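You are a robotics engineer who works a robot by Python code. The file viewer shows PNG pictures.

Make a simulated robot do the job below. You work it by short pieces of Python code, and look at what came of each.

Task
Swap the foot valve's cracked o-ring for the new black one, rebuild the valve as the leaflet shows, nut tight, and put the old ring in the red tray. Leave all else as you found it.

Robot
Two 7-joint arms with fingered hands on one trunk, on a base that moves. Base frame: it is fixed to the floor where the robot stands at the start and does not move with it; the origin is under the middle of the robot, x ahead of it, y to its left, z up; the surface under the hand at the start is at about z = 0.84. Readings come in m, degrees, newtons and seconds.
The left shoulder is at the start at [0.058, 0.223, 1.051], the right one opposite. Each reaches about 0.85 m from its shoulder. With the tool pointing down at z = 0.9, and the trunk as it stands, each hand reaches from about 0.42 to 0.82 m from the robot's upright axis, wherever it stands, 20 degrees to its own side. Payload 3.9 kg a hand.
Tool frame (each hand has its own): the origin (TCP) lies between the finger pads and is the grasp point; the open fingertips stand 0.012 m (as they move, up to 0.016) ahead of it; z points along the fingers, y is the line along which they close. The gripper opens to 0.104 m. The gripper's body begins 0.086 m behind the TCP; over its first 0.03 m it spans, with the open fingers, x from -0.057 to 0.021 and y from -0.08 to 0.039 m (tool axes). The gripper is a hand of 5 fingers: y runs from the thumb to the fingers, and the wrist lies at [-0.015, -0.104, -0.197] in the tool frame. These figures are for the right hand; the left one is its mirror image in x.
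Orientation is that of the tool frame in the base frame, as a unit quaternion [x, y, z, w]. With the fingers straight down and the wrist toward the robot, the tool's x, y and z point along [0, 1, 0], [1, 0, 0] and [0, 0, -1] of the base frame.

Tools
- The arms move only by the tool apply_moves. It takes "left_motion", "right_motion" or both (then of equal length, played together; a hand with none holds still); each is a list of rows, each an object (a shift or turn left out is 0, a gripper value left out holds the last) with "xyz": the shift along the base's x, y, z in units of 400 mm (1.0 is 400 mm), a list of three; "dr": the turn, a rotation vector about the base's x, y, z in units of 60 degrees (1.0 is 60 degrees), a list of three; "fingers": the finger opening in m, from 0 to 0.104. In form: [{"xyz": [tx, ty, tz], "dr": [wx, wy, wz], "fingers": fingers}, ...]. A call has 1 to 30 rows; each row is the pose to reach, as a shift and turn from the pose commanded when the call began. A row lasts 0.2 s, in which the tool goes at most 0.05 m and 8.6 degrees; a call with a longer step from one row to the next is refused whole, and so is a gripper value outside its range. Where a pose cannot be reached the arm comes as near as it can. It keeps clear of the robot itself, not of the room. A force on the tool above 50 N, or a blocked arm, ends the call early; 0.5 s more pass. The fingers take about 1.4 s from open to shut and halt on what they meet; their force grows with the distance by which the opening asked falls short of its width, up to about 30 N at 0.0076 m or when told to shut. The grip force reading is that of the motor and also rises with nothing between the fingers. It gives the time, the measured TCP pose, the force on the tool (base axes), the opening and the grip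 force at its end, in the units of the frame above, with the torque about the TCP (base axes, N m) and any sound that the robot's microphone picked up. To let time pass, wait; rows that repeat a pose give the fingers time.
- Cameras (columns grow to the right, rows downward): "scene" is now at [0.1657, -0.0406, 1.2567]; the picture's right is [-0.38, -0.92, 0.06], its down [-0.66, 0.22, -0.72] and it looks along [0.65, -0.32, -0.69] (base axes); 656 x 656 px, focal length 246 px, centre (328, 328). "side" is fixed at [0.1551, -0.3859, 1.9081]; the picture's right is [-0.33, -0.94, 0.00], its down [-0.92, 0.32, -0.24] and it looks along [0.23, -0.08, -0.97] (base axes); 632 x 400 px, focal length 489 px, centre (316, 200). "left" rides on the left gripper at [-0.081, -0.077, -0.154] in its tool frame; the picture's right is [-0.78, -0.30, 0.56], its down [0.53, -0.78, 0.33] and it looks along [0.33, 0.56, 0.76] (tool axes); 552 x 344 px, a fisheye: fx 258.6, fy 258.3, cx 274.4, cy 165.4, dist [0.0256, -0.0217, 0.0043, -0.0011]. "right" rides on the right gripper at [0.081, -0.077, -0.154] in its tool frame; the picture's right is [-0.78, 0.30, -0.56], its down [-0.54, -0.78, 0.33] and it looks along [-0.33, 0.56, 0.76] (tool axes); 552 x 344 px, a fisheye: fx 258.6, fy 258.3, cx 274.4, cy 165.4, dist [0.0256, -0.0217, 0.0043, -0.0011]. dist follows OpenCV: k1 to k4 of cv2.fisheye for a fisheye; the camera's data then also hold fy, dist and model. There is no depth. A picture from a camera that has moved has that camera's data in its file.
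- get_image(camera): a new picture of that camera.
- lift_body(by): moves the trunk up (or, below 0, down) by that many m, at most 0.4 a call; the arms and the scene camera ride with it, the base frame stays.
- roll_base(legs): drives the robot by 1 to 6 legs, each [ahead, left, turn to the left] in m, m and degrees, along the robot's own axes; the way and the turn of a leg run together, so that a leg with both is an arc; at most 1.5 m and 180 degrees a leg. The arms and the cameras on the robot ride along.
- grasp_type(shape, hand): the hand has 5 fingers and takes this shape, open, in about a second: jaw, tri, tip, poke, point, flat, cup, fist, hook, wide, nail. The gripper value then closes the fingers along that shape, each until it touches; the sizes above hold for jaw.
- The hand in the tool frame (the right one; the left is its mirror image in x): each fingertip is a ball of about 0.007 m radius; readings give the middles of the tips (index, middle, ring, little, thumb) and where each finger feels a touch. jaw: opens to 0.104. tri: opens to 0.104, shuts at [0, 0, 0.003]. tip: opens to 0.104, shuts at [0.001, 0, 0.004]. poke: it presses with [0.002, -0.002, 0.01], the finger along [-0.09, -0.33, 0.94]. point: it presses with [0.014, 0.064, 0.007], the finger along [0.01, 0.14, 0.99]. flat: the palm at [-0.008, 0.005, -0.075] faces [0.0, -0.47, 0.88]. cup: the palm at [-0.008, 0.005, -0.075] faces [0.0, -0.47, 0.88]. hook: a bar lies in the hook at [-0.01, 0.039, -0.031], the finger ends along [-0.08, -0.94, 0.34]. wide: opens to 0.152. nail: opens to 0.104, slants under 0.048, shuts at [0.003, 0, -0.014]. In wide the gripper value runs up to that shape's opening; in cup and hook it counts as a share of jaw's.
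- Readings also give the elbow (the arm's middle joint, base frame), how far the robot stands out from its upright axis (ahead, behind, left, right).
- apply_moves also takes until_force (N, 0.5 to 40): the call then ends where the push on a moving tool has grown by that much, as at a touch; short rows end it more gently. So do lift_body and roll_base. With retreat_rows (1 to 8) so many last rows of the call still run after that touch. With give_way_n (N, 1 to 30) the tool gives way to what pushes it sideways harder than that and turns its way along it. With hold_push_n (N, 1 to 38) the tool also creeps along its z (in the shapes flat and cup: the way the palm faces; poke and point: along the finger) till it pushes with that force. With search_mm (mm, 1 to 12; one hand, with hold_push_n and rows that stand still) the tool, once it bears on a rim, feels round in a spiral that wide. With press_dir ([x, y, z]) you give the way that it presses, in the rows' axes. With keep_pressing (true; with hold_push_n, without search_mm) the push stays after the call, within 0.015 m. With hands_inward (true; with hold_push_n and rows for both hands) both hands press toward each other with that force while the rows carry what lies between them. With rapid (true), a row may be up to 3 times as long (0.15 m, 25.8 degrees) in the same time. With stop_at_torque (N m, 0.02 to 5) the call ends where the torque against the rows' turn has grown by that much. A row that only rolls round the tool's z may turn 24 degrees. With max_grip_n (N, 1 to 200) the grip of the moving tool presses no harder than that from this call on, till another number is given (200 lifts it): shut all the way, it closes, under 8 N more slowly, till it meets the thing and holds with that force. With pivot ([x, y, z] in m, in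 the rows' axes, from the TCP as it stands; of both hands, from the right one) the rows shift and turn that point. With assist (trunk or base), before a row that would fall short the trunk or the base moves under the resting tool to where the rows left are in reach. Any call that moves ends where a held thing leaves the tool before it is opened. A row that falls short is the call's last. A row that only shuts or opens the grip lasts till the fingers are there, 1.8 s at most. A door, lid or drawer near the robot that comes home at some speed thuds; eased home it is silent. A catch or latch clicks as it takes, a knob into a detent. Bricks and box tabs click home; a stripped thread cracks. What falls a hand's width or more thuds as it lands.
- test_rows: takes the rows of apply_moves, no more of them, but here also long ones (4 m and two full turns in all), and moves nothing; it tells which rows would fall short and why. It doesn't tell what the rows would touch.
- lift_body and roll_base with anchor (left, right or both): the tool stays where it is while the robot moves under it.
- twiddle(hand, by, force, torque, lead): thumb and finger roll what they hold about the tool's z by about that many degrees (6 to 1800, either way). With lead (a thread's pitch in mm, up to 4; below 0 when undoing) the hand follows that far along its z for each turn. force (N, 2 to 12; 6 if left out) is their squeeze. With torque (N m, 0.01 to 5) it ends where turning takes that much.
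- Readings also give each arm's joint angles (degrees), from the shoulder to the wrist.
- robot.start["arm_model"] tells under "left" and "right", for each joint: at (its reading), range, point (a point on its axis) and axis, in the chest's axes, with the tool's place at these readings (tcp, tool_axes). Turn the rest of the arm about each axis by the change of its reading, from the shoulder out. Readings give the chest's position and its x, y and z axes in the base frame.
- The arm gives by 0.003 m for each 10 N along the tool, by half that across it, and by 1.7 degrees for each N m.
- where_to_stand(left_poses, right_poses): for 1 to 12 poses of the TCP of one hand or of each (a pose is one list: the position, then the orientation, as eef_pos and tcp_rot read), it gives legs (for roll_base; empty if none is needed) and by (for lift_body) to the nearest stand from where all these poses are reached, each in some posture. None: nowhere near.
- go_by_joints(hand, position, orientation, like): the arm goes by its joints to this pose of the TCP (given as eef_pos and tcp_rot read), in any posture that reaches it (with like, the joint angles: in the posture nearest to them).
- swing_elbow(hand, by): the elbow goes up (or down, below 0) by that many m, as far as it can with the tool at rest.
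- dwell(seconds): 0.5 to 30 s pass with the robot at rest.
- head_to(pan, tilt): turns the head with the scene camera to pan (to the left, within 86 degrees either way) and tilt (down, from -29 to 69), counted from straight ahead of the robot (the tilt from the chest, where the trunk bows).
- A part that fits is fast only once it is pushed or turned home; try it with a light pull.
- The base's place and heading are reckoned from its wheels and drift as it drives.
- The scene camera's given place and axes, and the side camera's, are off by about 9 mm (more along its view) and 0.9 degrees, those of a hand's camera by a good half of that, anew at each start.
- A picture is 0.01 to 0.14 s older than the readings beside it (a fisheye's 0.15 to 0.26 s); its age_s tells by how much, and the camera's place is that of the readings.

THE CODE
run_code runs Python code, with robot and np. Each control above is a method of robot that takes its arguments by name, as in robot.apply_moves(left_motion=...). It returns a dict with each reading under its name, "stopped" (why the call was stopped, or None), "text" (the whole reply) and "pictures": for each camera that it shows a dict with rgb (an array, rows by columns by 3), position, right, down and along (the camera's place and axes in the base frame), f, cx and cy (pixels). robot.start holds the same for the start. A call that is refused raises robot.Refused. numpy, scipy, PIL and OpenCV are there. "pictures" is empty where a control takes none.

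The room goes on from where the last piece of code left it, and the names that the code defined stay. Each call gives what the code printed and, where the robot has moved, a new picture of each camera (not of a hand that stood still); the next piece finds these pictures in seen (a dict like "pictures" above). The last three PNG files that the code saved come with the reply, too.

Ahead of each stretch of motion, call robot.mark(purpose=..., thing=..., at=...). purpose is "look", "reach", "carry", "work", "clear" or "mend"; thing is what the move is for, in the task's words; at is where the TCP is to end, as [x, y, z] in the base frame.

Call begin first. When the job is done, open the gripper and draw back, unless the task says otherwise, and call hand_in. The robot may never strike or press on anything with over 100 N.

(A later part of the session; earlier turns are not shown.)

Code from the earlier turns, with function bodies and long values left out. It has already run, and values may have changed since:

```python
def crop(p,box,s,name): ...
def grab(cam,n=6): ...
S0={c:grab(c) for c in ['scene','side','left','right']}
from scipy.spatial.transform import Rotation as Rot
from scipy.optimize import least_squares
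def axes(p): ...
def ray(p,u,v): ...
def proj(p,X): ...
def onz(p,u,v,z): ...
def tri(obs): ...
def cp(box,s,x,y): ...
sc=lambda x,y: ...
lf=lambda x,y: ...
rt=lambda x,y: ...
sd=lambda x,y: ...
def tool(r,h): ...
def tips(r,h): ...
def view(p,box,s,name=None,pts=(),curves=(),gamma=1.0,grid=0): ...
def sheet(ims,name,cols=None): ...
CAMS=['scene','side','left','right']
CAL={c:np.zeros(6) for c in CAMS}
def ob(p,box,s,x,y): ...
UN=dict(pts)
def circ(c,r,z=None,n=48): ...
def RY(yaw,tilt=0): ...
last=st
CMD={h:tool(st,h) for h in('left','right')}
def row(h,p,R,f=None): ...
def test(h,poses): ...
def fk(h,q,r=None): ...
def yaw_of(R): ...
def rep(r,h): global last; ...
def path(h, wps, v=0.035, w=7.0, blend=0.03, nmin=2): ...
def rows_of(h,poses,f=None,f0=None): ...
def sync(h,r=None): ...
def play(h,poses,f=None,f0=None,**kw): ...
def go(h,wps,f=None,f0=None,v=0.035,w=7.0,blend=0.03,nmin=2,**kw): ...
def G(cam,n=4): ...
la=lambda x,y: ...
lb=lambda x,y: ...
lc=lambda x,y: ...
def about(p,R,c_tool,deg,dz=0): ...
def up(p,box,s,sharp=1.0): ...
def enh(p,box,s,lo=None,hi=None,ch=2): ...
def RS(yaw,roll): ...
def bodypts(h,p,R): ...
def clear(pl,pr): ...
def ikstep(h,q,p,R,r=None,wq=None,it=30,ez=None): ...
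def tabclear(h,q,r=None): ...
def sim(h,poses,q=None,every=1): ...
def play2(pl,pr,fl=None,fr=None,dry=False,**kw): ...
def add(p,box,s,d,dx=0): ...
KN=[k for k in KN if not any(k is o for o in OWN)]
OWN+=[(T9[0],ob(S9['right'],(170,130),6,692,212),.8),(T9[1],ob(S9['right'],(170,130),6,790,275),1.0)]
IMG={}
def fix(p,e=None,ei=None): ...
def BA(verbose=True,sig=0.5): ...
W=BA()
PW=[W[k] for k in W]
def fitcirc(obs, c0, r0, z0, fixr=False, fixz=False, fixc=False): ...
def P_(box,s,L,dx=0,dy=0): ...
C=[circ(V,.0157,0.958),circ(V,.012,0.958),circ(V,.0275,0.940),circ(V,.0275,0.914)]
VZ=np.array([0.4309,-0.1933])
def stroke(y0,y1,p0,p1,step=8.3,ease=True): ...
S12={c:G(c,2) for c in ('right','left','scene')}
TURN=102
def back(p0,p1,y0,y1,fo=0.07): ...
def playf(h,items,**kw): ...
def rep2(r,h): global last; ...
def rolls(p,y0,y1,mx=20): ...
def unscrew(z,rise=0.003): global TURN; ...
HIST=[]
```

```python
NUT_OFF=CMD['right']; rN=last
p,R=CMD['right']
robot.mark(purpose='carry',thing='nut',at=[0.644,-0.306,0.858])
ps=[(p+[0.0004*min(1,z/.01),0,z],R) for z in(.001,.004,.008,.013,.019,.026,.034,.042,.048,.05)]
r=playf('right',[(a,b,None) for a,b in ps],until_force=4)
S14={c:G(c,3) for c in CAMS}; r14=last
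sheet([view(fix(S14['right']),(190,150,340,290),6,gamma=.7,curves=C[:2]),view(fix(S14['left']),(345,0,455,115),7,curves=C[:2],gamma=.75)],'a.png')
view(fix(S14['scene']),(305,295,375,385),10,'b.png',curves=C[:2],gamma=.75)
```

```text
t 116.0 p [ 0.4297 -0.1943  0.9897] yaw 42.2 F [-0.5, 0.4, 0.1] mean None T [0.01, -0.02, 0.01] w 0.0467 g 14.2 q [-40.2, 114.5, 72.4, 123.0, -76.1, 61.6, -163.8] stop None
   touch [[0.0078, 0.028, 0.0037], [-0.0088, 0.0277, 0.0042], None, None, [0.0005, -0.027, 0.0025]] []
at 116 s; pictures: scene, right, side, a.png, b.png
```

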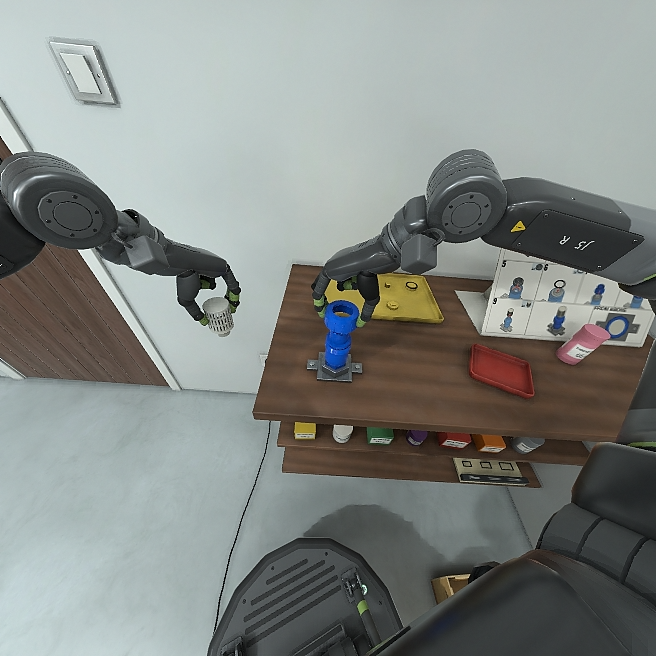

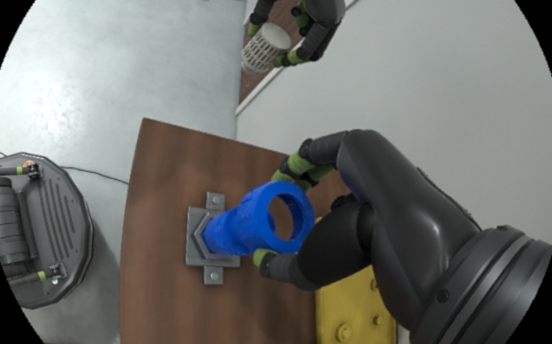

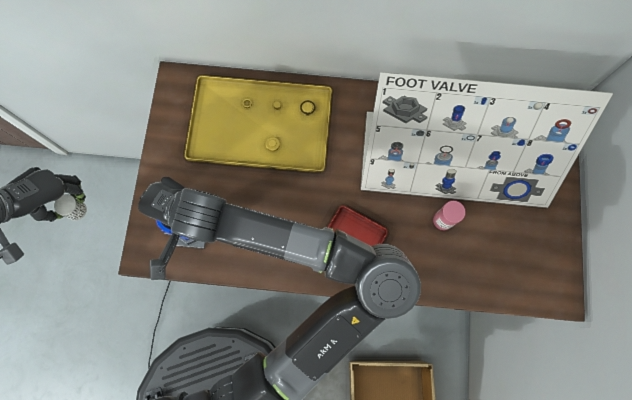

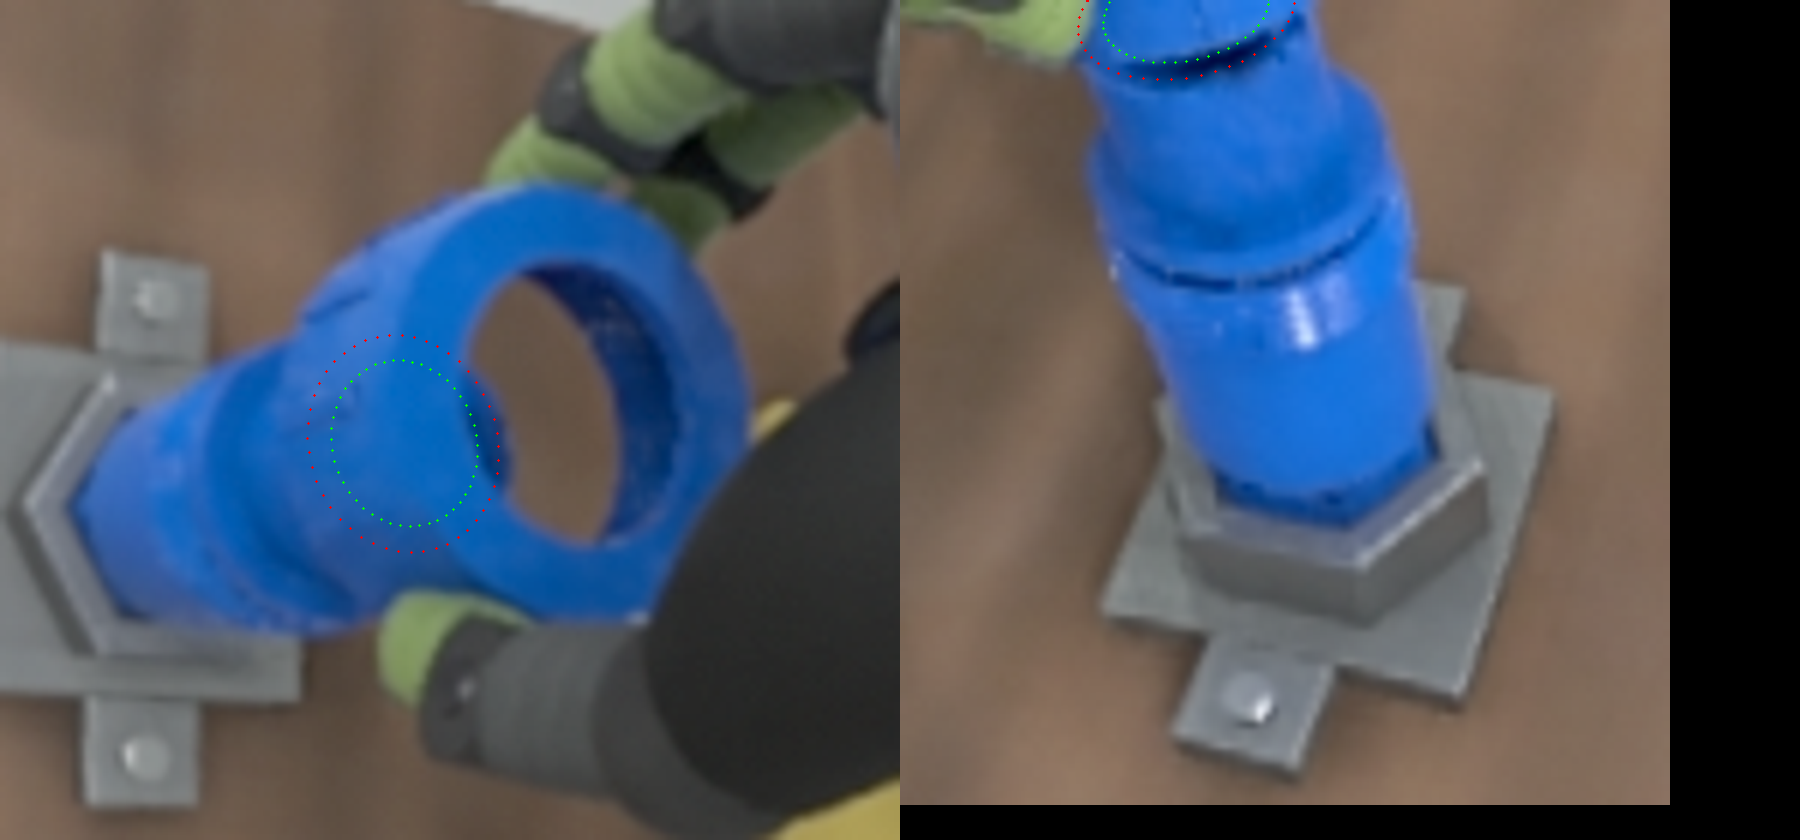

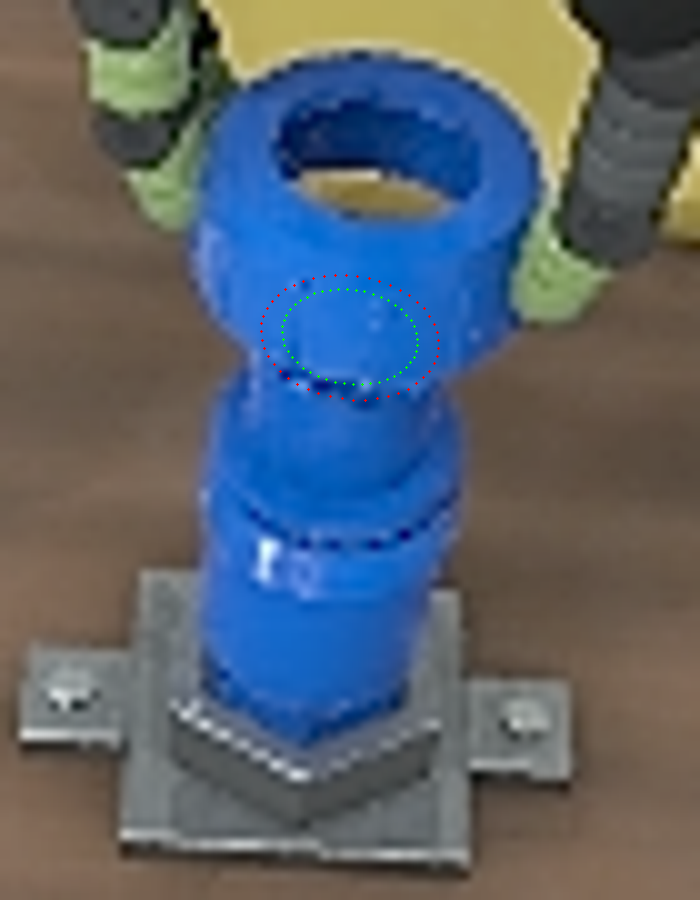

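```python
def campic(h,p,R):
    src=S14[h]; p0,R0_=tool(r14,h); q={k:v for k,v in src.items() if k!='rgb'}
    Q=R@R0_.T; q['position']=p+Q@(np.array(src['position'])-p0)
    for k in('right','down','along'): q[k]=Q@np.array(src[k])
    return fix(q,None,np.zeros(6))
for LPc,yw in[([0.53,0.0,.965],-60),([0.53,0.01,.975],-40),([0.53,0.02,.975],-30),([0.53,0.03,.99],-30),([0.52,0.03,.98],-20)]:
    q=campic('left',np.array(LPc),RY(yw)); print(LPc,yw,q['position'].round(3),proj(q,[[*VZ,.93],[*VZ,.99]]).round().tolist(),round(min(clear((np.array(LPc),RY(yw)),(np.array([*VZ,z]),RY(y))) for y in range(-60,45,5) for z in(.93,.99)),3))
FL=W['tray FL']; tu=(W['tray FR']-FL)[:2]; tu/=np.linalg.norm(tu); tv=np.array([-tu[1],tu[0]])
TP=lambda u,v:FL[:2]+u*tu+v*tv
NUTP=TP(.052,.078); ENDP=TP(.128,.058); print(NUTP,ENDP,tv)
YT=-10
ps=path('right',[([0.47,-0.215,1.0],RY(32)),([*NUTP,0.96],RY(YT)),([*NUTP,0.875],RY(YT))],blend=0.05)
q,m=sim('right',ps,every=3); print(test('right',ps).split('\n')[0])
```

```text
[0.53, 0.0, 0.965] -60 [0.416 0.028 1.116] [[391.0, 20.0], [373.0, -27.0]] 0.055
[0.53, 0.01, 0.975] -40 [ 0.413 -0.003  1.126] [[460.0, 41.0], [455.0, -10.0]] 0.025
[0.53, 0.02, 0.975] -30 [ 0.417 -0.013  1.126] [[495.0, 55.0], [499.0, 3.0]] 0.016
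[0.53, 0.03, 0.99] -30 [ 0.417 -0.003  1.141] [[495.0, 58.0], [499.0, 11.0]] 0.024
[0.52, 0.03, 0.98] -20 [ 0.414 -0.022  1.131] [[520.0, 76.0], [531.0, 27.0]] 0.007
[ 0.6455 -0.3091] [ 0.5961 -0.3702] [ 0.9117 -0.4109]
0 [ -40.  115.   72.  120.  -78.   62. -162.] elbow [ 0.183 -0.511  1.145] err 0.0000 tab 0.278
3 [ -42.  119.   69.  112.  -85.   62. -152.] elbow [ 0.2   -0.5    1.153] err 0.0000 tab 0.281
6 [ -46.  126.   64.   97.  -93.   61. -139.] elbow [ 0.237 -0.475  1.161] err 0.0000 tab 0.282
9 [ -52.  133.   61.   85.  -98.   58. -129.] elbow [ 0.271 -0.451  1.153] err 0.0000 tab 0.275
12 [ -57.  133.   59.   86. -104.   53. -124.] elbow [ 0.281 -0.45   1.132] err 0.0000 tab 0.232
every row is in reach
at 116 s; pictures: scene, side
```

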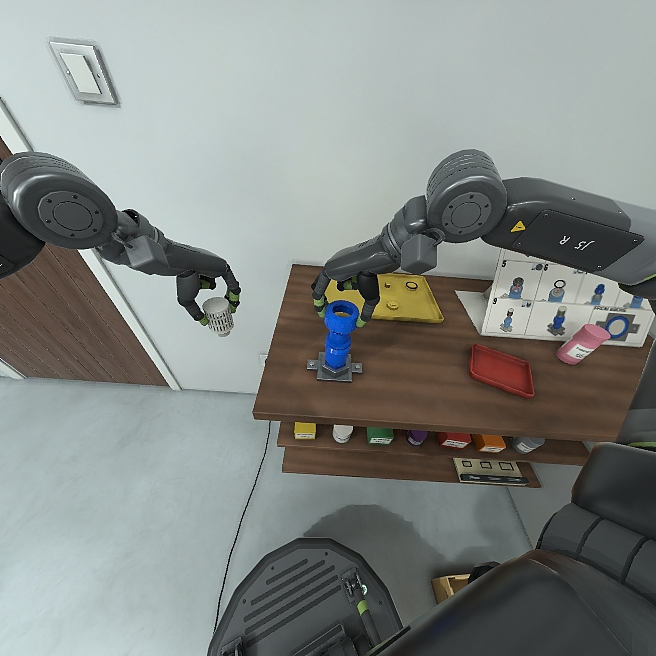

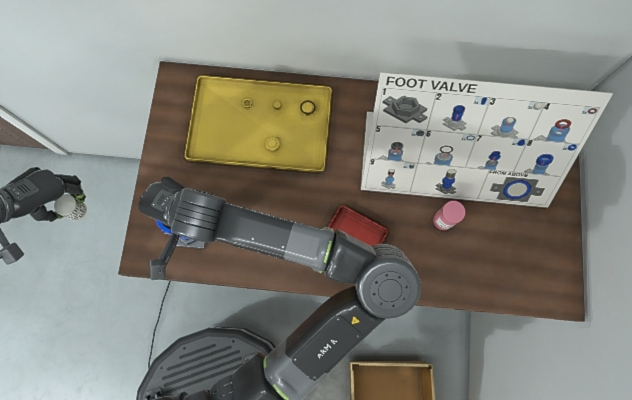

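```python
RL2=Rot.from_euler('x',-13,degrees=True).as_matrix()@RY(-55); LP2=np.array([0.53,-0.02,0.98])
q=campic('left',LP2,RL2); print(q['position'],proj(q,[[*VZ,.93],[*VZ,.99]]).round().tolist(),round(min(clear((LP2,RL2),(np.array([*VZ,z]),RY(y))) for y in range(-60,45,5) for z in(.93,.99)),3))
pl=path('left',[(LP2,RL2)],nmin=6)
ps=path('right',[([0.47,-0.215,1.0],RY(32)),([*NUTP,0.96],RY(YT)),([*NUTP,0.870],RY(YT))],blend=0.05)
t=play2(pl,ps,dry=True); print(t.split('\n')[0])
if t.startswith('every row') and 60<proj(q,[*VZ,.93])[1]<200:
    r=play2(pl,ps)
    p,R=CMD['right']
    r=playf('right',[(p-[0,0,z],R,None) for z in np.arange(.002,.0181,.002)],until_force=2.5)
```

```text
[0.4138 0.0317 1.1233] [[418.0, 81.0], [409.0, 33.0]] 0.058
n 13 clear [0.111, 0.111, 0.116, 0.128, 0.147, 0.16, 0.146, 0.139, 0.134, 0.129, 0.123, 0.119, 0.117]
every row is in reach
left t 119.8 p [ 0.5308 -0.0183  0.983 ] yaw -53.8 z [-0.0017 -0.23   -0.9732] F [-0.2, -0.1, 0.5] T [0.01, -0.01, 0.0] w 0.03 g 15.9 stop None
right t 119.8 p [ 0.6439 -0.3067  0.8714] yaw -10.0 z [-0.0015 -0.0013 -1.    ] F [-0.7, 0.4, -0.2] T [0.01, 0.02, -0.03] w 0.0467 g 14.1 stop None
   ['left_touch: [[-0.0076, 0.0201, 0.0037], [0.0059, 0.0178, 0.0067], -, -, [-0.0008, -0.0208, 0.0032]]', 'right_touch: [[0.0074, 0.0281, 0.0037], [-0.0093, 0.0281, 0.0042], -, -, [0.0, -0.0278, 0.0028]]', "left joints allow a turn about the tool's z of: [110.0, -180.0]", "right joints allow a turn about the tool's z of: [50.0, -30.0]", 'stops so far: 1']
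t 122.0 p [ 0.6448 -0.3056  0.8592] yaw -10.0 F [-0.4, 0.4, 2.8] mean None T [0.01, 0.01, 0.02] w 0.0467 g 13.7 q [-57.1, 134.8, 53.2, 86.3, -104.6, 48.6, -120.2] stop stopped in row 9 (right hand): the force on the tool changed by as much as was asked; the commanded pose now lies on the row's line, as far along as the tool got
   touch [[0.0076, 0.0281, 0.0048], [-0.0078, 0.028, 0.0031], None, None, [0.0005, -0.027, 0.003]] []
at 122 s; pictures: scene, right, left, side
```

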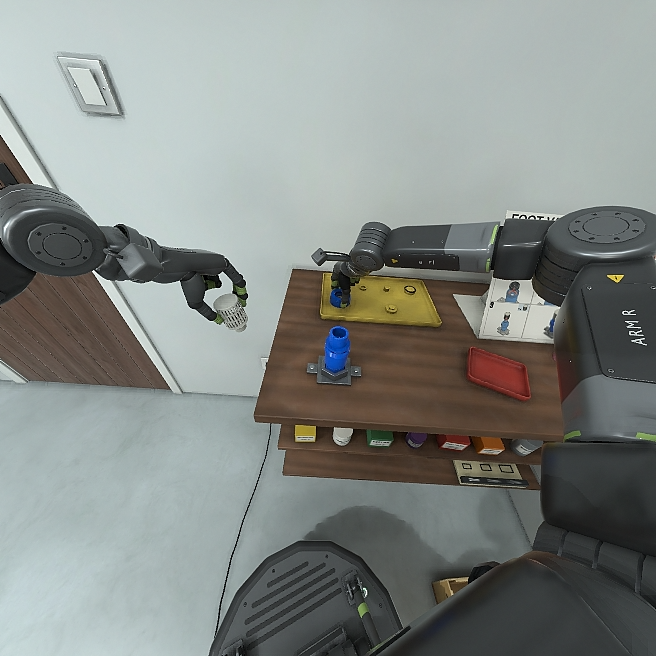

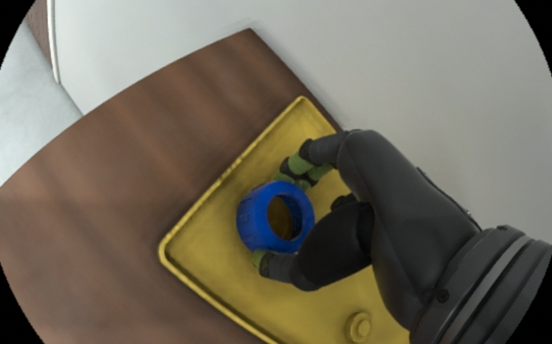

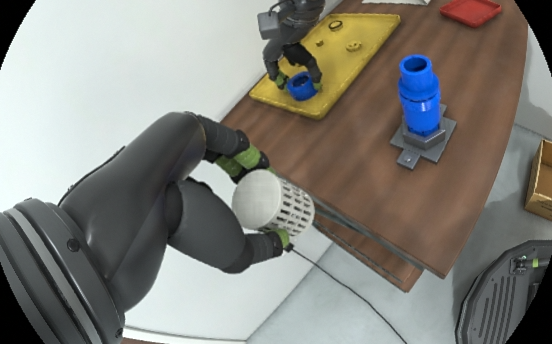

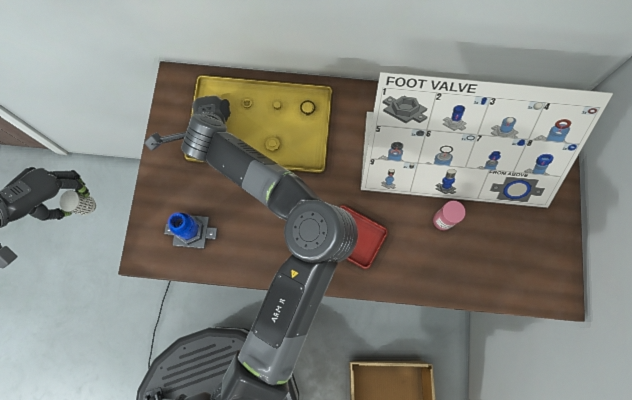

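```python
NUT_SET=CMD['right']; rNS=last
S15={c:G(c,4) for c in CAMS}; r15=last
C=[circ(VZ,.016,0.958),circ(VZ,.012,0.958),circ(VZ,.0205,0.934),circ(VZ,.0205,0.929),circ(VZ,.0225,0.926),circ(VZ,.0225,0.913)]
view(fix(S15['left']),(380,45,470,175),9,'a.png',curves=C,pts=PW,gamma=.8)
sheet([view(fix(S15['scene']),(305,315,370,390),11,curves=C,pts=PW,gamma=.8),view(fix(S15['side']),(160,200,222,255),12,curves=C,pts=PW,gamma=.8)],'b.png')
```

```text
at 122 s; pictures: a.png, b.png
```

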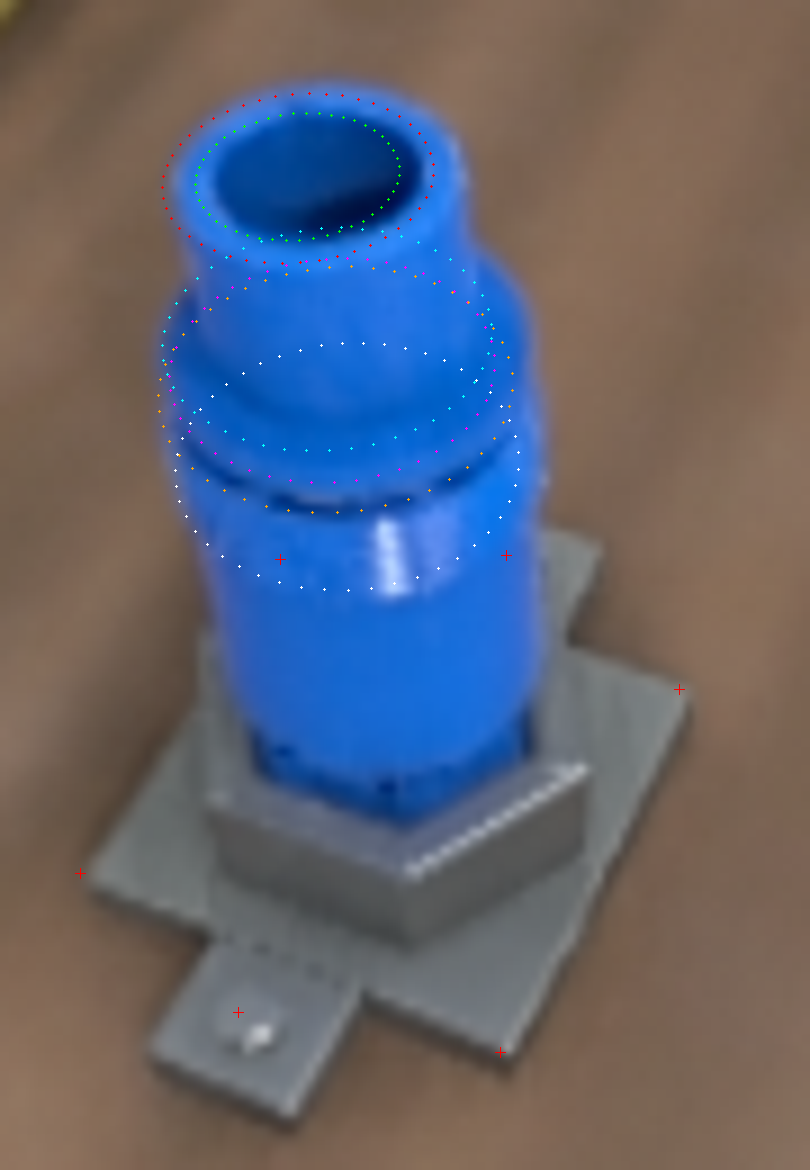

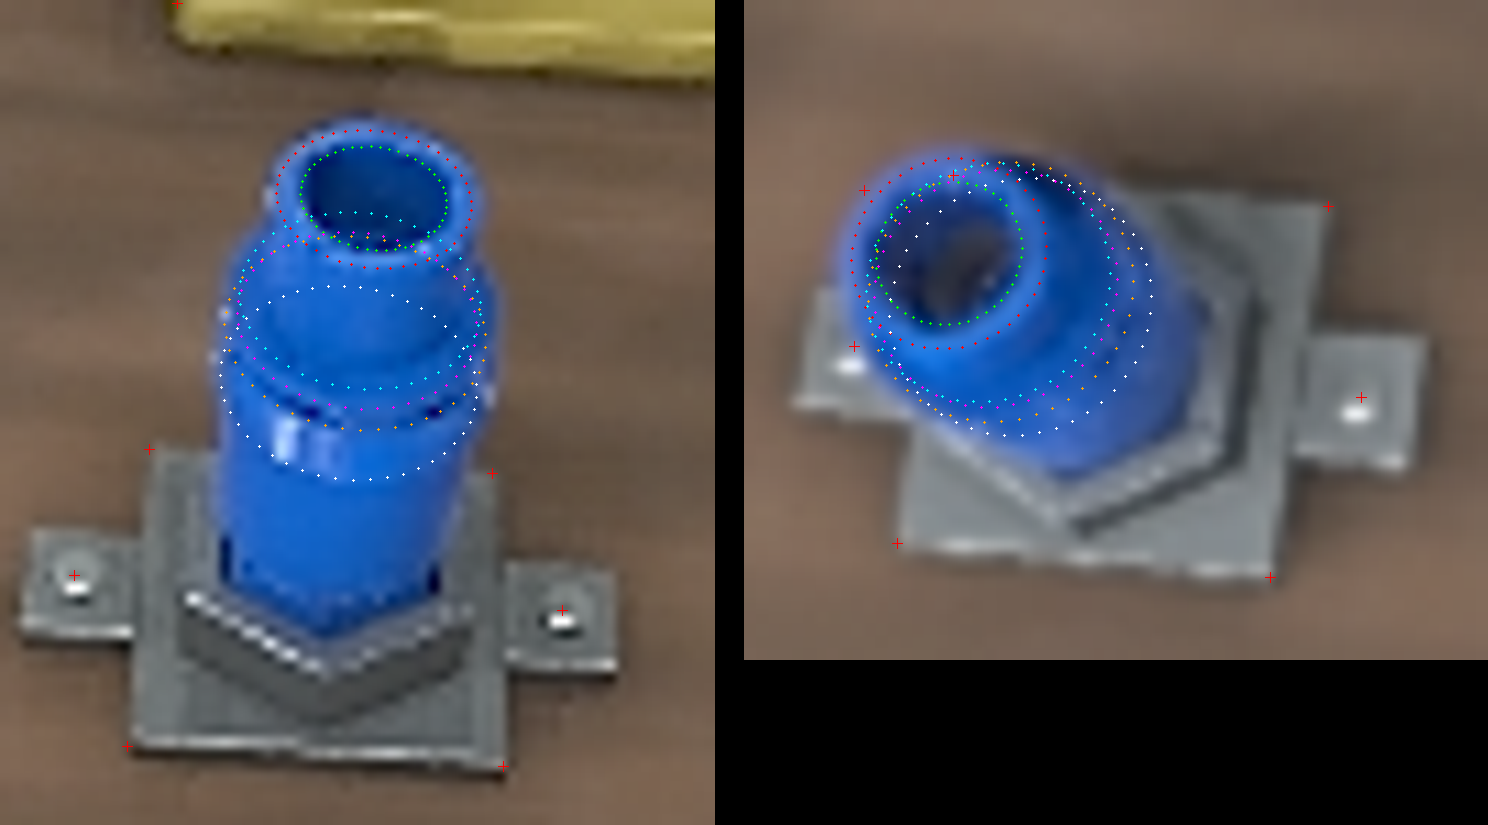

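```python
def moveit(h,wps,f=None,f0=None,pre=(),post=(),check=True,v=0.035,blend=0.04,nmin=2,**kw):
    ps=path(h,wps,v=v,blend=blend,nmin=nmin); n=len(ps)
    if f is None: fs=[None]*n
    elif f0 is None: fs=[f]*n
    else: fs=[f0+(f-f0)*np.clip((i-2)/max(1,n*.5),0,1) for i in range(n)]
    it=list(pre)+[(p,R,ff) for (p,R),ff in zip(ps,fs)]+list(post)
    if check:
        q,m=sim(h,ps,every=0); t=test(h,ps).split('\n')[0]
        o='left' if h=='right' else 'right'
        cl=min((clear(CMD['left'],x) if h=='right' else clear(x,CMD['right'])) for x in ps)
        print('rows',len(it),'table %.3f other %.3f'%(m,cl),np.round(q),t)
        if m<0.11 or cl<0.015 or not t.startswith('every row'): raise RuntimeError('path not clear')
    return playf(h,it,**kw)
robot.mark(purpose='reach',thing='end piece',at=[*VZ.tolist(),0.951])
p,R=CMD['right']
r=moveit('right',[(p+[0,0,.07],R),([VZ[0]+.04,VZ[1]-.02,1.0],RY(-10)),([*VZ,0.998],RY(-10)),([*VZ,0.951],RY(-10))],f=0.055,f0=0.07,pre=[(p,R,0.07)],blend=0.025)
S16={c:G(c,3) for c in CAMS}; r16=last; T=tips(last,'right')
sheet([view(fix(S16['right']),(190,150,340,290),6,gamma=.7,curves=C,pts=list(T)+PW),view(fix(S16['left']),(370,30,470,150),7,curves=C,gamma=.75,pts=list(T)+PW)],'a.png')
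```

```text
rows 15 table 0.235 other 0.084 [ -33.  130.   57.  134. -103.   74.  -88.] every row is in reach
t 126.3 p [ 0.4283 -0.1933  0.951 ] yaw -10.0 F [0.1, -0.5, -0.3] mean None T [0.01, 0.0, -0.01] w 0.0542 g 0.1 q [-32.5, 129.3, 58.0, 134.1, -101.8, 74.5, -88.3] stop None
   touch None []
at 126 s; pictures: scene, right, side, a.png
```

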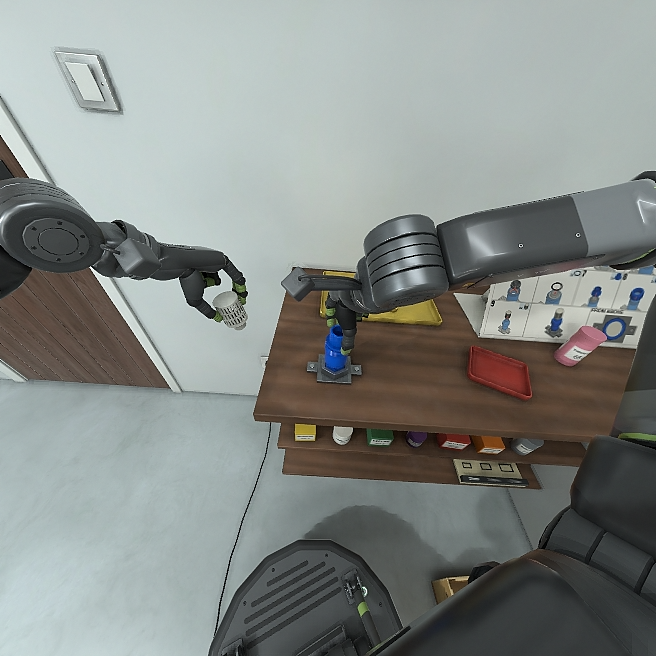

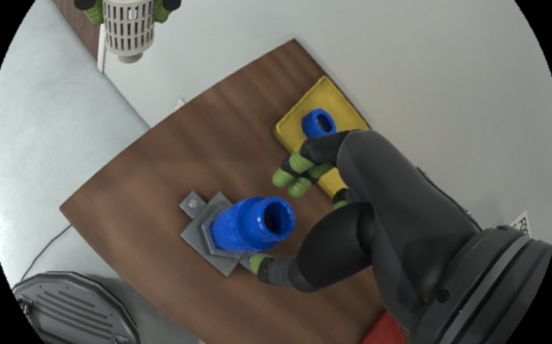

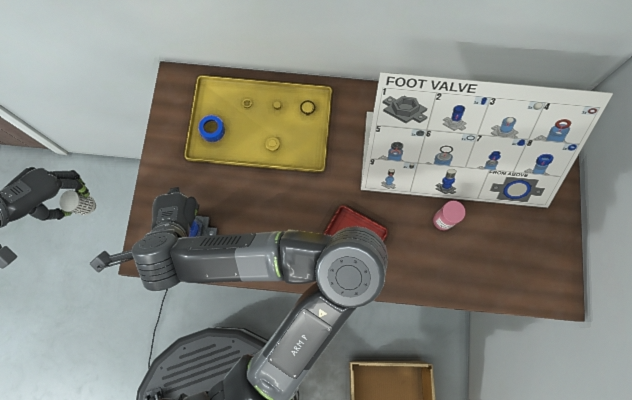

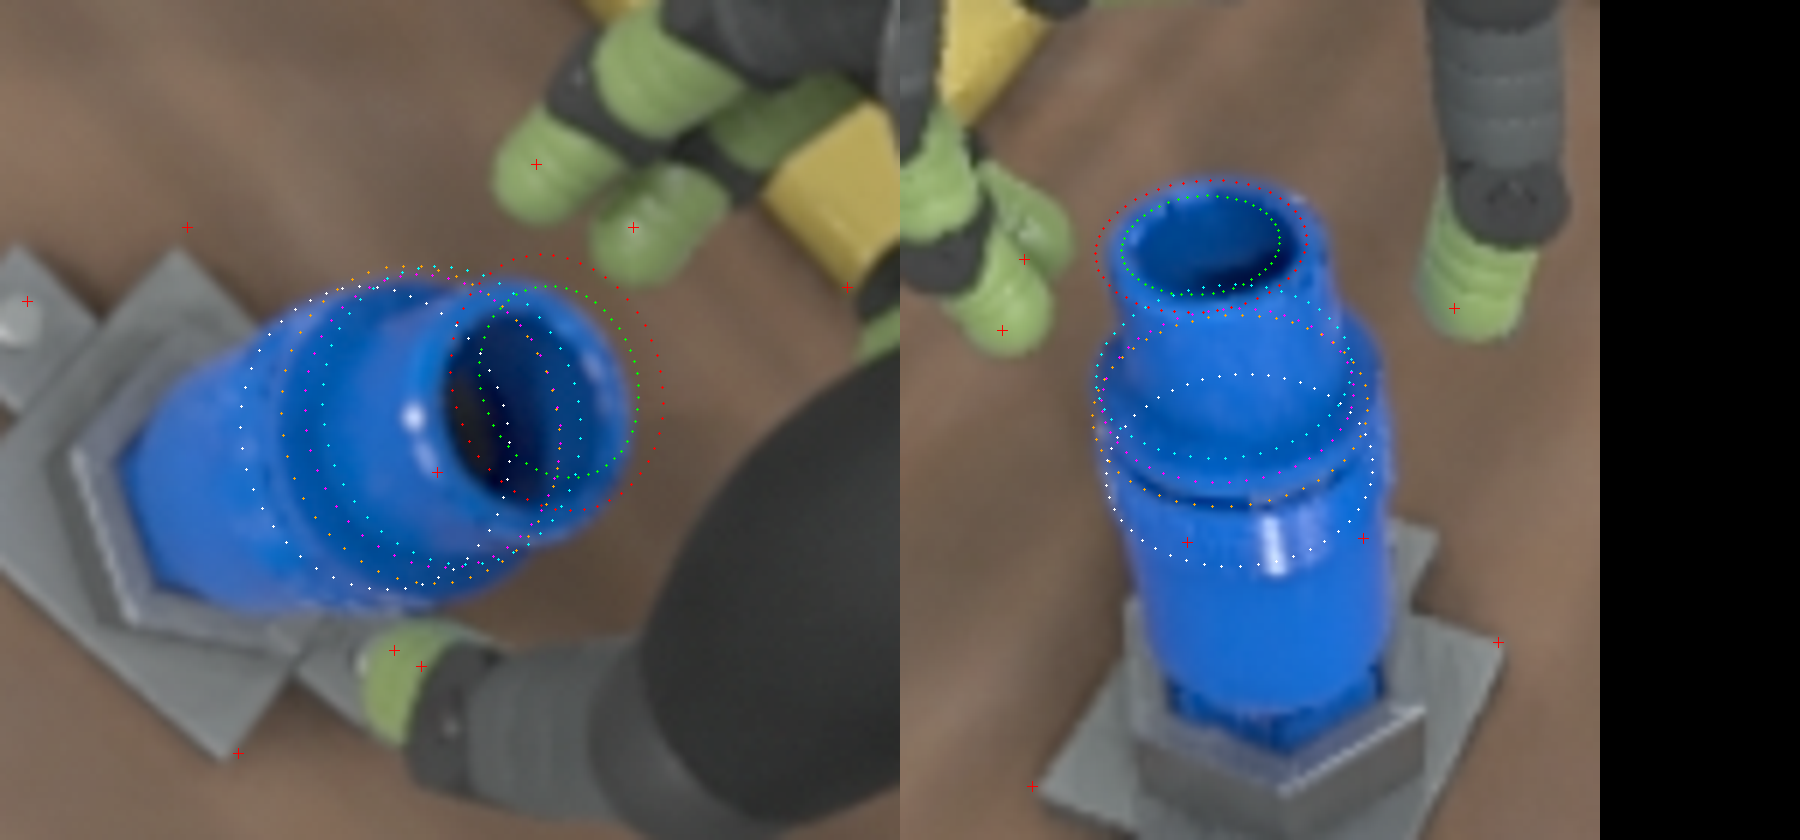

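```python
def locate(p,picks,circles=(),sp=.003,sa=.005):
    # picks: {name:(u,v)}; circles: (centre, r, z, [(u,v)])
    def res(e):
        q=fix(p,None,e); o=[e/np.array([sp]*3+[sa]*3)]
        for k,uv in picks.items(): o.append((proj(q,W[k])-uv)/0.6)
        for c,r_,z,uv in circles:
            Q=proj(q,circ(c,r_,z,720)); o.append([np.linalg.norm(Q-u,axis=1).min()/0.6 for u in uv])
        return np.concatenate(o)
    # noise turns about the camera; good enough for small angles
    s=least_squares(res,np.zeros(6),x_scale=.001,loss='soft_l1'); IMG[id(p)]=s.x; KEEP.append(p)
    print(p['cam'],'shift',(axes(p)@s.x[:3]*1000).round(1),'rot',np.degrees(s.x[3:]).round(2),'res',np.round(s.fun[6:]*.6,1))
    return fix(p)
KEEP=[]
def truetool(p,r,h):
    a=fix(p,None,np.zeros(6)); b=fix(p); Q=axes(b)@axes(a).T; t,R=tool(r,h)
    return b['position']+Q@(t-a['position']),Q@R
def PK(box,s,d,dx=0,dy=0): return {k:np.array(cp(box,s,x-dx,y-dy)) for k,(x,y) in d.items()}
sheet([view(fix(S16['right']),(165,175,305,290),7,gamma=.7,pts=PW),view(fix(S16['left']),(375,95,475,180),7,gamma=.75,pts=PW)],'a.png')
view(fix(S16['right']),(260,60,380,150),7,'b.png',gamma=.7,pts=PW)
```

```text
at 126 s; pictures: a.png, b.png
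```

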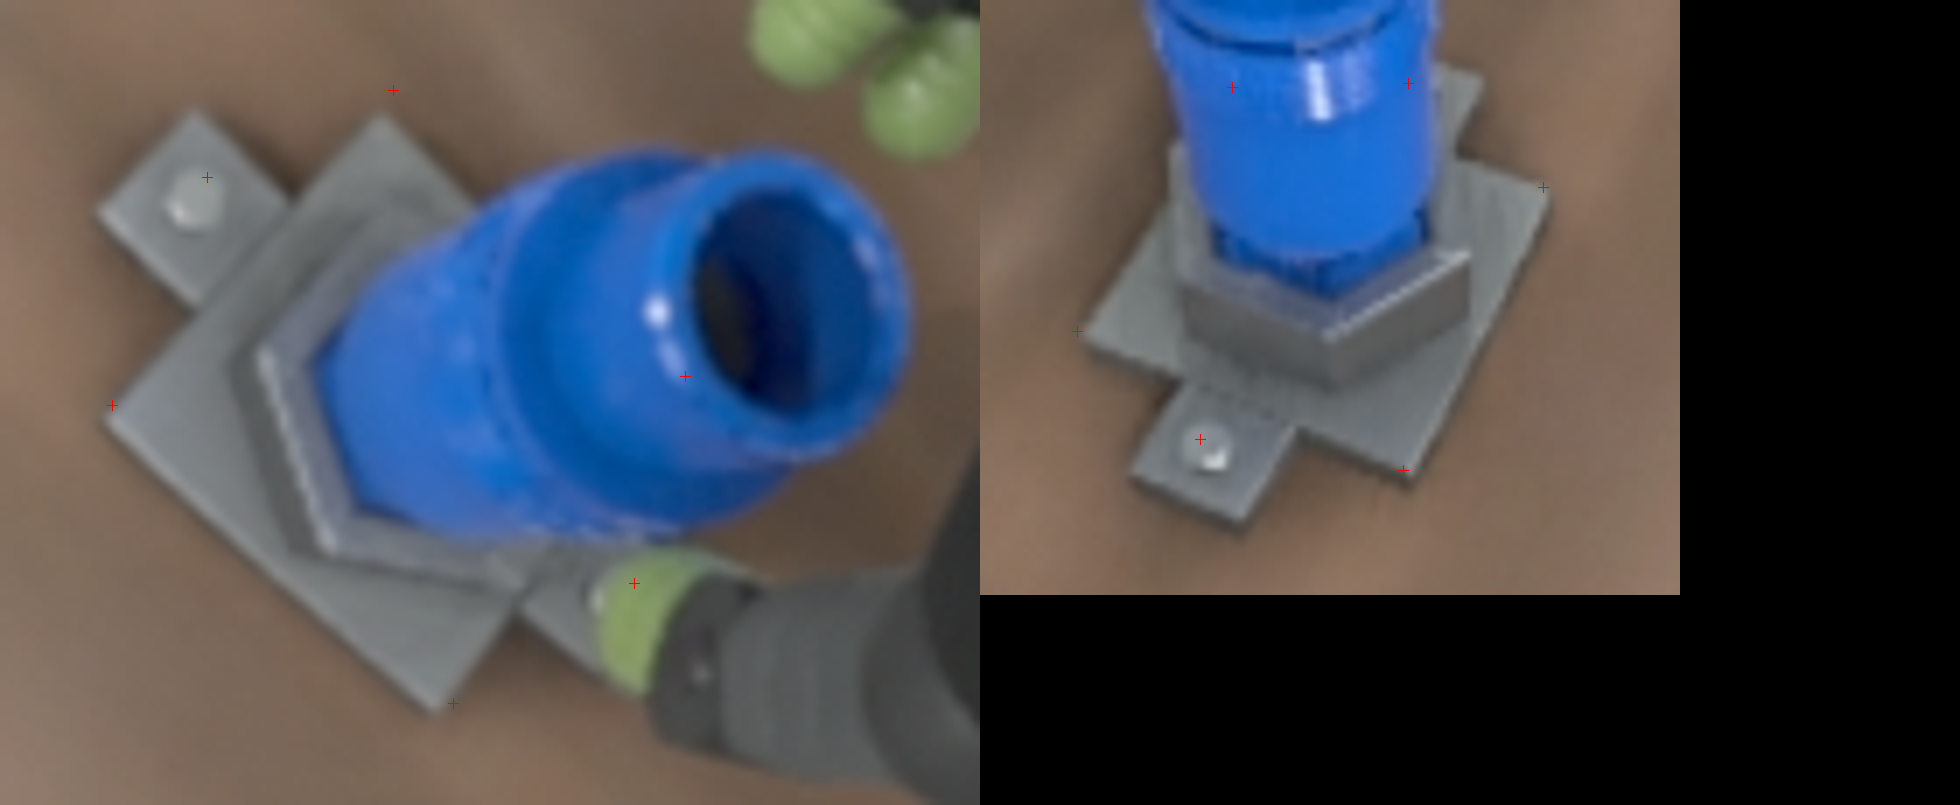

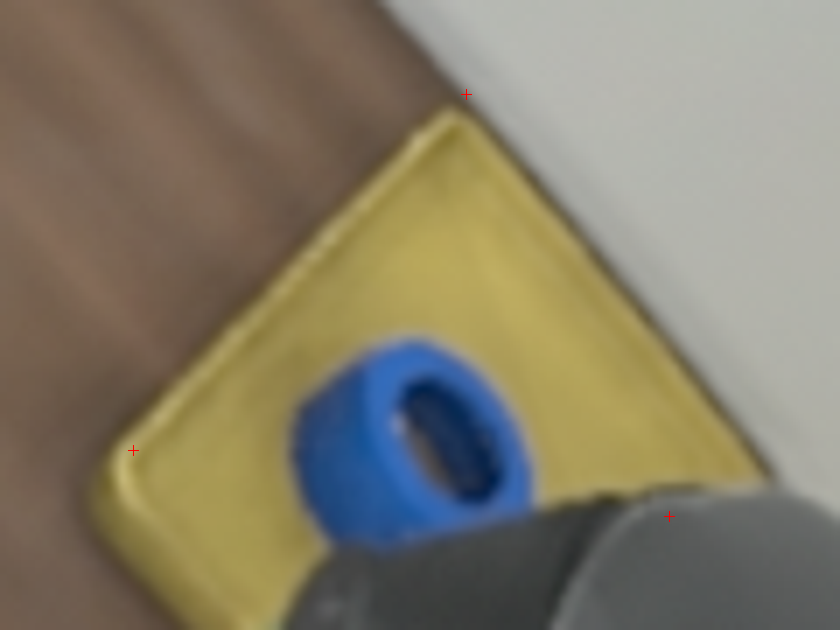

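```python
add(S16['right'],(165,175),7,{'bolt L':(196,200),'plate BL':(380,112),'plate FL':(103,420),'plate FR':(436,712),'bore15':(787,302)})
add(S16['right'],(260,60),7,{'tray BL':(452,112),'tray FL':(115,465)})
add(S16['left'],(375,95),7,{'plate BL':(1082,340),'plate FL':(1412,477),'plate FR':(1550,195),'bolt L':(1206,447)},980)
add(S16['left'],(370,30),7,{'bore15':(1218,245)},900)
add(S15['scene'],(305,315),11,{'bore15':(376,198),'bolt L':(76,572),'bolt R':(563,607),'plate FL':(131,742),'plate FR':(505,765),'plate BL':(153,450)})
add(S0['side'],(160,200),12,{'bore15':(942,250)},744)
add(S12['right'],(200,150),6,{'bolt L':(215,232),'bolt R':(215,778),'plate FL':(22,280),'plate FR':(10,703)})
add(S14['right'],(190,150),6,{'bolt L':(155,300),'bolt R':(146,755),'plate BR':(300,700)})
T16=tips(r16,'right')
OWN+=[(T16[0],ob(S16['right'],(190,150),6,543,175),.8),(T16[1],ob(S16['right'],(190,150),6,641,238),.8)]
CT={'left':np.array([0,.033,.187]),'right':np.array([0,.033,.187]),'scene':np.zeros(3)}
def eprior(cam,e):
    sp,sa=(.0013,.0045) if cam!='scene' else (.001,.003)
    return np.concatenate([(e[:3]+np.cross(e[3:],CT[cam]))/sp,e[3:]/sa])
def BA(verbose=True,sig=0.5):
    names=[n for n in UN if len(UN[n])>1]; X0=[W[n] if n in W else tri([(fix(o[0]),o[1],o[2]) for o in UN[n]])[0] for n in names]
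    ims={id(o[0]):o[0] for n in names for o in UN[n] if o[0]['cam']!='side'}; ids=list(ims); n0=24+3*len(names)
    x0=np.concatenate([CAL[c] for c in CAMS]+X0+[IMG.get(i,np.zeros(6)) for i in ids])
    pri={'scene':[.004,.004,.007]+[.009]*3,'side':[.004,.004,.007]+[.009]*3,'left':[.003,.003,.004]+[.0055]*3,'right':[.003,.003,.004]+[.0055]*3}
    byim={}
    for i,n in enumerate(names):
        for p,u,v in UN[n]: byim.setdefault(id(p),(p,[],[])); byim[id(p)][1].append(i); byim[id(p)][2].append((u,v))
    def res(x):
        E={c:x[6*i:6*i+6] for i,c in enumerate(CAMS)}; EI={k:x[n0+6*j:n0+6*j+6] for j,k in enumerate(ids)}
        r=[E[c]/pri[c] for c in CAMS]+[eprior(ims[k]['cam'],EI[k]) for k in ids]; XX=x[24:n0].reshape(-1,3); cache={}
        def F(p,own=False):
            k=(id(p),own)
            if k not in cache: cache[k]=fix(p,E[p['cam']],np.zeros(6) if own else EI.get(id(p),np.zeros(6)))
            return cache[k]
        for X,(p,u,v),s in KN: r.append((proj(F(p),X)-(u,v))/(s*1.6))
        for X,(p,u,v),s in OWN: r.append((proj(F(p,True),X)-(u,v))/s)
        for k,(p,ii,uv) in byim.items(): r.append(((proj(F(p),XX[ii])-np.array(uv))/sig).ravel())
        return np.concatenate(r)
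    s=least_squares(res,x0,loss='soft_l1',f_scale=2,x_scale=0.003,max_nfev=20)
    for i,c in enumerate(CAMS): CAL[c]=s.x[6*i:6*i+6]
    for j,k in enumerate(ids): IMG[k]=s.x[n0+6*j:n0+6*j+6]
    out={n:s.x[24+3*i:27+3*i] for i,n in enumerate(names)}
    if verbose:
        for c in CAMS: print(c,CAL[c][:3],np.degrees(CAL[c][3:]))
        for k in ids: e=IMG[k]; print(' img',ims[k]['cam'],(axes(ims[k])@(e[:3]+np.cross(e[3:],CT[ims[k]['cam']]))*1000).round(1),np.degrees(axes(ims[k])@e[3:]).round(2))
        for X,(p,u,v),sg in OWN: print(p['cam'],np.round(proj(fix(p,None,np.zeros(6)),X)-(u,v),1),end=';')
        print()
        for n in names: print(n,out[n],np.round([np.linalg.norm(proj(fix(p),out[n])-(u,v)) for p,u,v in UN[n]],1))
    return out
W=BA(); PW=[W[k] for k in W]
t,R=truetool(S16['right'],r16,'right'); print('true tcp',t,'bore in tool',R.T@(W['bore15']-t))
```

```text
scene [-0.0023  0.0036 -0.0086] [-0.1656  0.5079 -0.0108]
side [-0.     0.001  0.001] [0.2786 0.2005 0.0255]
left [ 0.0057  0.0019 -0.0006] [-0.551   0.3895  0.0731]
right [-0.0027 -0.0058 -0.0049] [-0.1436 -0.1277 -0.1918]
 img scene [-0.1  0.3 -0.1] [ 0.01  0.03 -0.02]
 img left [-1.4 -1.2  1.3] [-0.02  0.04 -0.05]
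 img right [-0.8 -0.1  1.1] [-0.04  0.13  0.13]
 img left [0.4 0.2 0.2] [ 0.26 -0.03  0.17]
 img right [0.4 0.4 0.3] [-0.01  0.13  0.13]
 img left [ 0.4  0.3 -0.4] [ 0.09 -0.    0.12]
 img left [-0.   0.2  0.6] [ 0.03 -0.01 -0.04]
 img right [ 1.6 -0.9  4.6] [ 0.1  -0.11  0.07]
 img left [ 0.7 -0.7 -0.5] [-0.08 -0.06  0.07]
 img scene [-0.   0.2 -0.2] [0.02 0.03 0.02]
 img right [-0.3  0.6 -0.6] [ 0.02  0.   -0.04]
 img right [-0.3  0.9 -0.4] [ 0.12  0.02 -0.06]
 img left [-0.6 -0.1 -0.9] [-0.17  0.06 -0.15]
 img right [ 1.2  0.9 -1. ] [-0.05  0.09  0.1 ]
left [ 1.3 -0.3];left [ 1.1 -0.8];left [ 1.1 -0.6];left [0.9 0.6];right [1.4 0.5];right [0.4 1.1];right [1.5 1.4];left [-1.4 -0.1];left [-0.3  0.3];right [-0.1  1. ];right [0.3 0.7];right [-0.7 -1. ];right [-1.  -0.9];
strainer top [ 0.431  -0.1935  1.0067] [0.8 0.3 0.4 0.4 0.6]
bolt L [ 0.4511 -0.1511  0.8513] [0.4 0.5 0.6 0.5 0.2 0.4 0.6 0.1 0.1 0.3 0.3]
bolt R [ 0.4115 -0.2357  0.8516] [0.2 0.7 0.7 0.2 0.4 0.3 0.2 0.  0.2]
plate FL [ 0.4145 -0.148   0.8476] [0.3 0.2 1.1 0.5 0.6 0.4 0.1 0.4 0.2 0.3 0.3 0.3 0.1 0.4]
plate FR [ 0.3859 -0.2103  0.8483] [0.7 0.3 0.3 0.2 0.4 0.3 0.5 0.  0.3 0.2 0.4 0.1 0.1 0.4]
cup [ 0.6826 -0.4017  0.848 ] [0.4 0.1 0.1 0.3 0.3 0.2 0.3]
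peg [ 0.6526 -0.4665  0.8539] [0.4 0.2 0.4 0.3 0.3 0.4 0.1 0.3]
step [ 0.5649 -0.4268  0.8559] [0.6 0.2 0.1 0.2 0.2 0.1 0.2 0.1]
ring [ 0.6218 -0.5309  0.8554] [0.1 0.3 0.3 0.3 0.3]
tray FL [ 0.5968 -0.2298  0.8548] [0.6 0.2 1.2 1.4 1.2 0.2 0.6 1.2 0.5]
tray FR [ 0.4678 -0.5156  0.855 ] [0.5 0.1 1.8 0.5 0.5 0.6]
tray BL [ 0.7816 -0.3127  0.8539] [0.3 0.4 0.8 0.6 0.1 0.3 0.5]
red BL [ 0.3746 -0.5257  0.8543] [0.4 0.3 0.4 0.5]
red FL [ 0.3123 -0.4548  0.8563] [0.6 0.5 0.3 0.6]
red FR [ 0.2279 -0.5293  0.8568] [0.6 0.3 0.1 0.7]
red BR [ 0.2886 -0.5993  0.8587] [0.4 0.4]
leaf FL [ 0.3966 -0.5797  0.847 ] [0.3 0.1 0.2]
plate BL [ 0.4768 -0.1768  0.8487] [0.1 0.4 0.5 0.2 0.2 0.1]
plate BR [ 0.4482 -0.2395  0.8492] [0.4 0.4 0.3 0.3 0.7 0.3]
bore15 [ 0.4298 -0.1921  0.9583] [0.5 0.3 0.3 1.1]
true tcp [ 0.4299 -0.1942  0.9556] bore in tool [ 0.0021 -0.0005 -0.0027]
at 126 s; pictures: none, as the robot has not moved
```

```python
print({c:S16[c]['age_s'] for c in CAMS})
r=robot.get_image(camera='right'); print(r['text'],r['taken'],r['pictures']['right']['age_s'])
N={c:G(c,2) for c in('right','scene','left')}
sheet([view(fix(N['scene']),(315,300,370,370),10,pts=T16,gamma=.75),view(fix(N['right']),(190,150,340,290),5,gamma=.7,curves=C,pts=list(T16)+PW),view(fix(seen['right']|{'cam':'right'}),(190,150,340,290),5,gamma=.7,curves=C,pts=list(T16)+PW)],'a.png')
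```

```text
{'scene': 0.015, 'side': 0.045, 'left': 0.185, 'right': 0.251}
taken  0.251
at 126 s; pictures: none, as the robot has not moved
```

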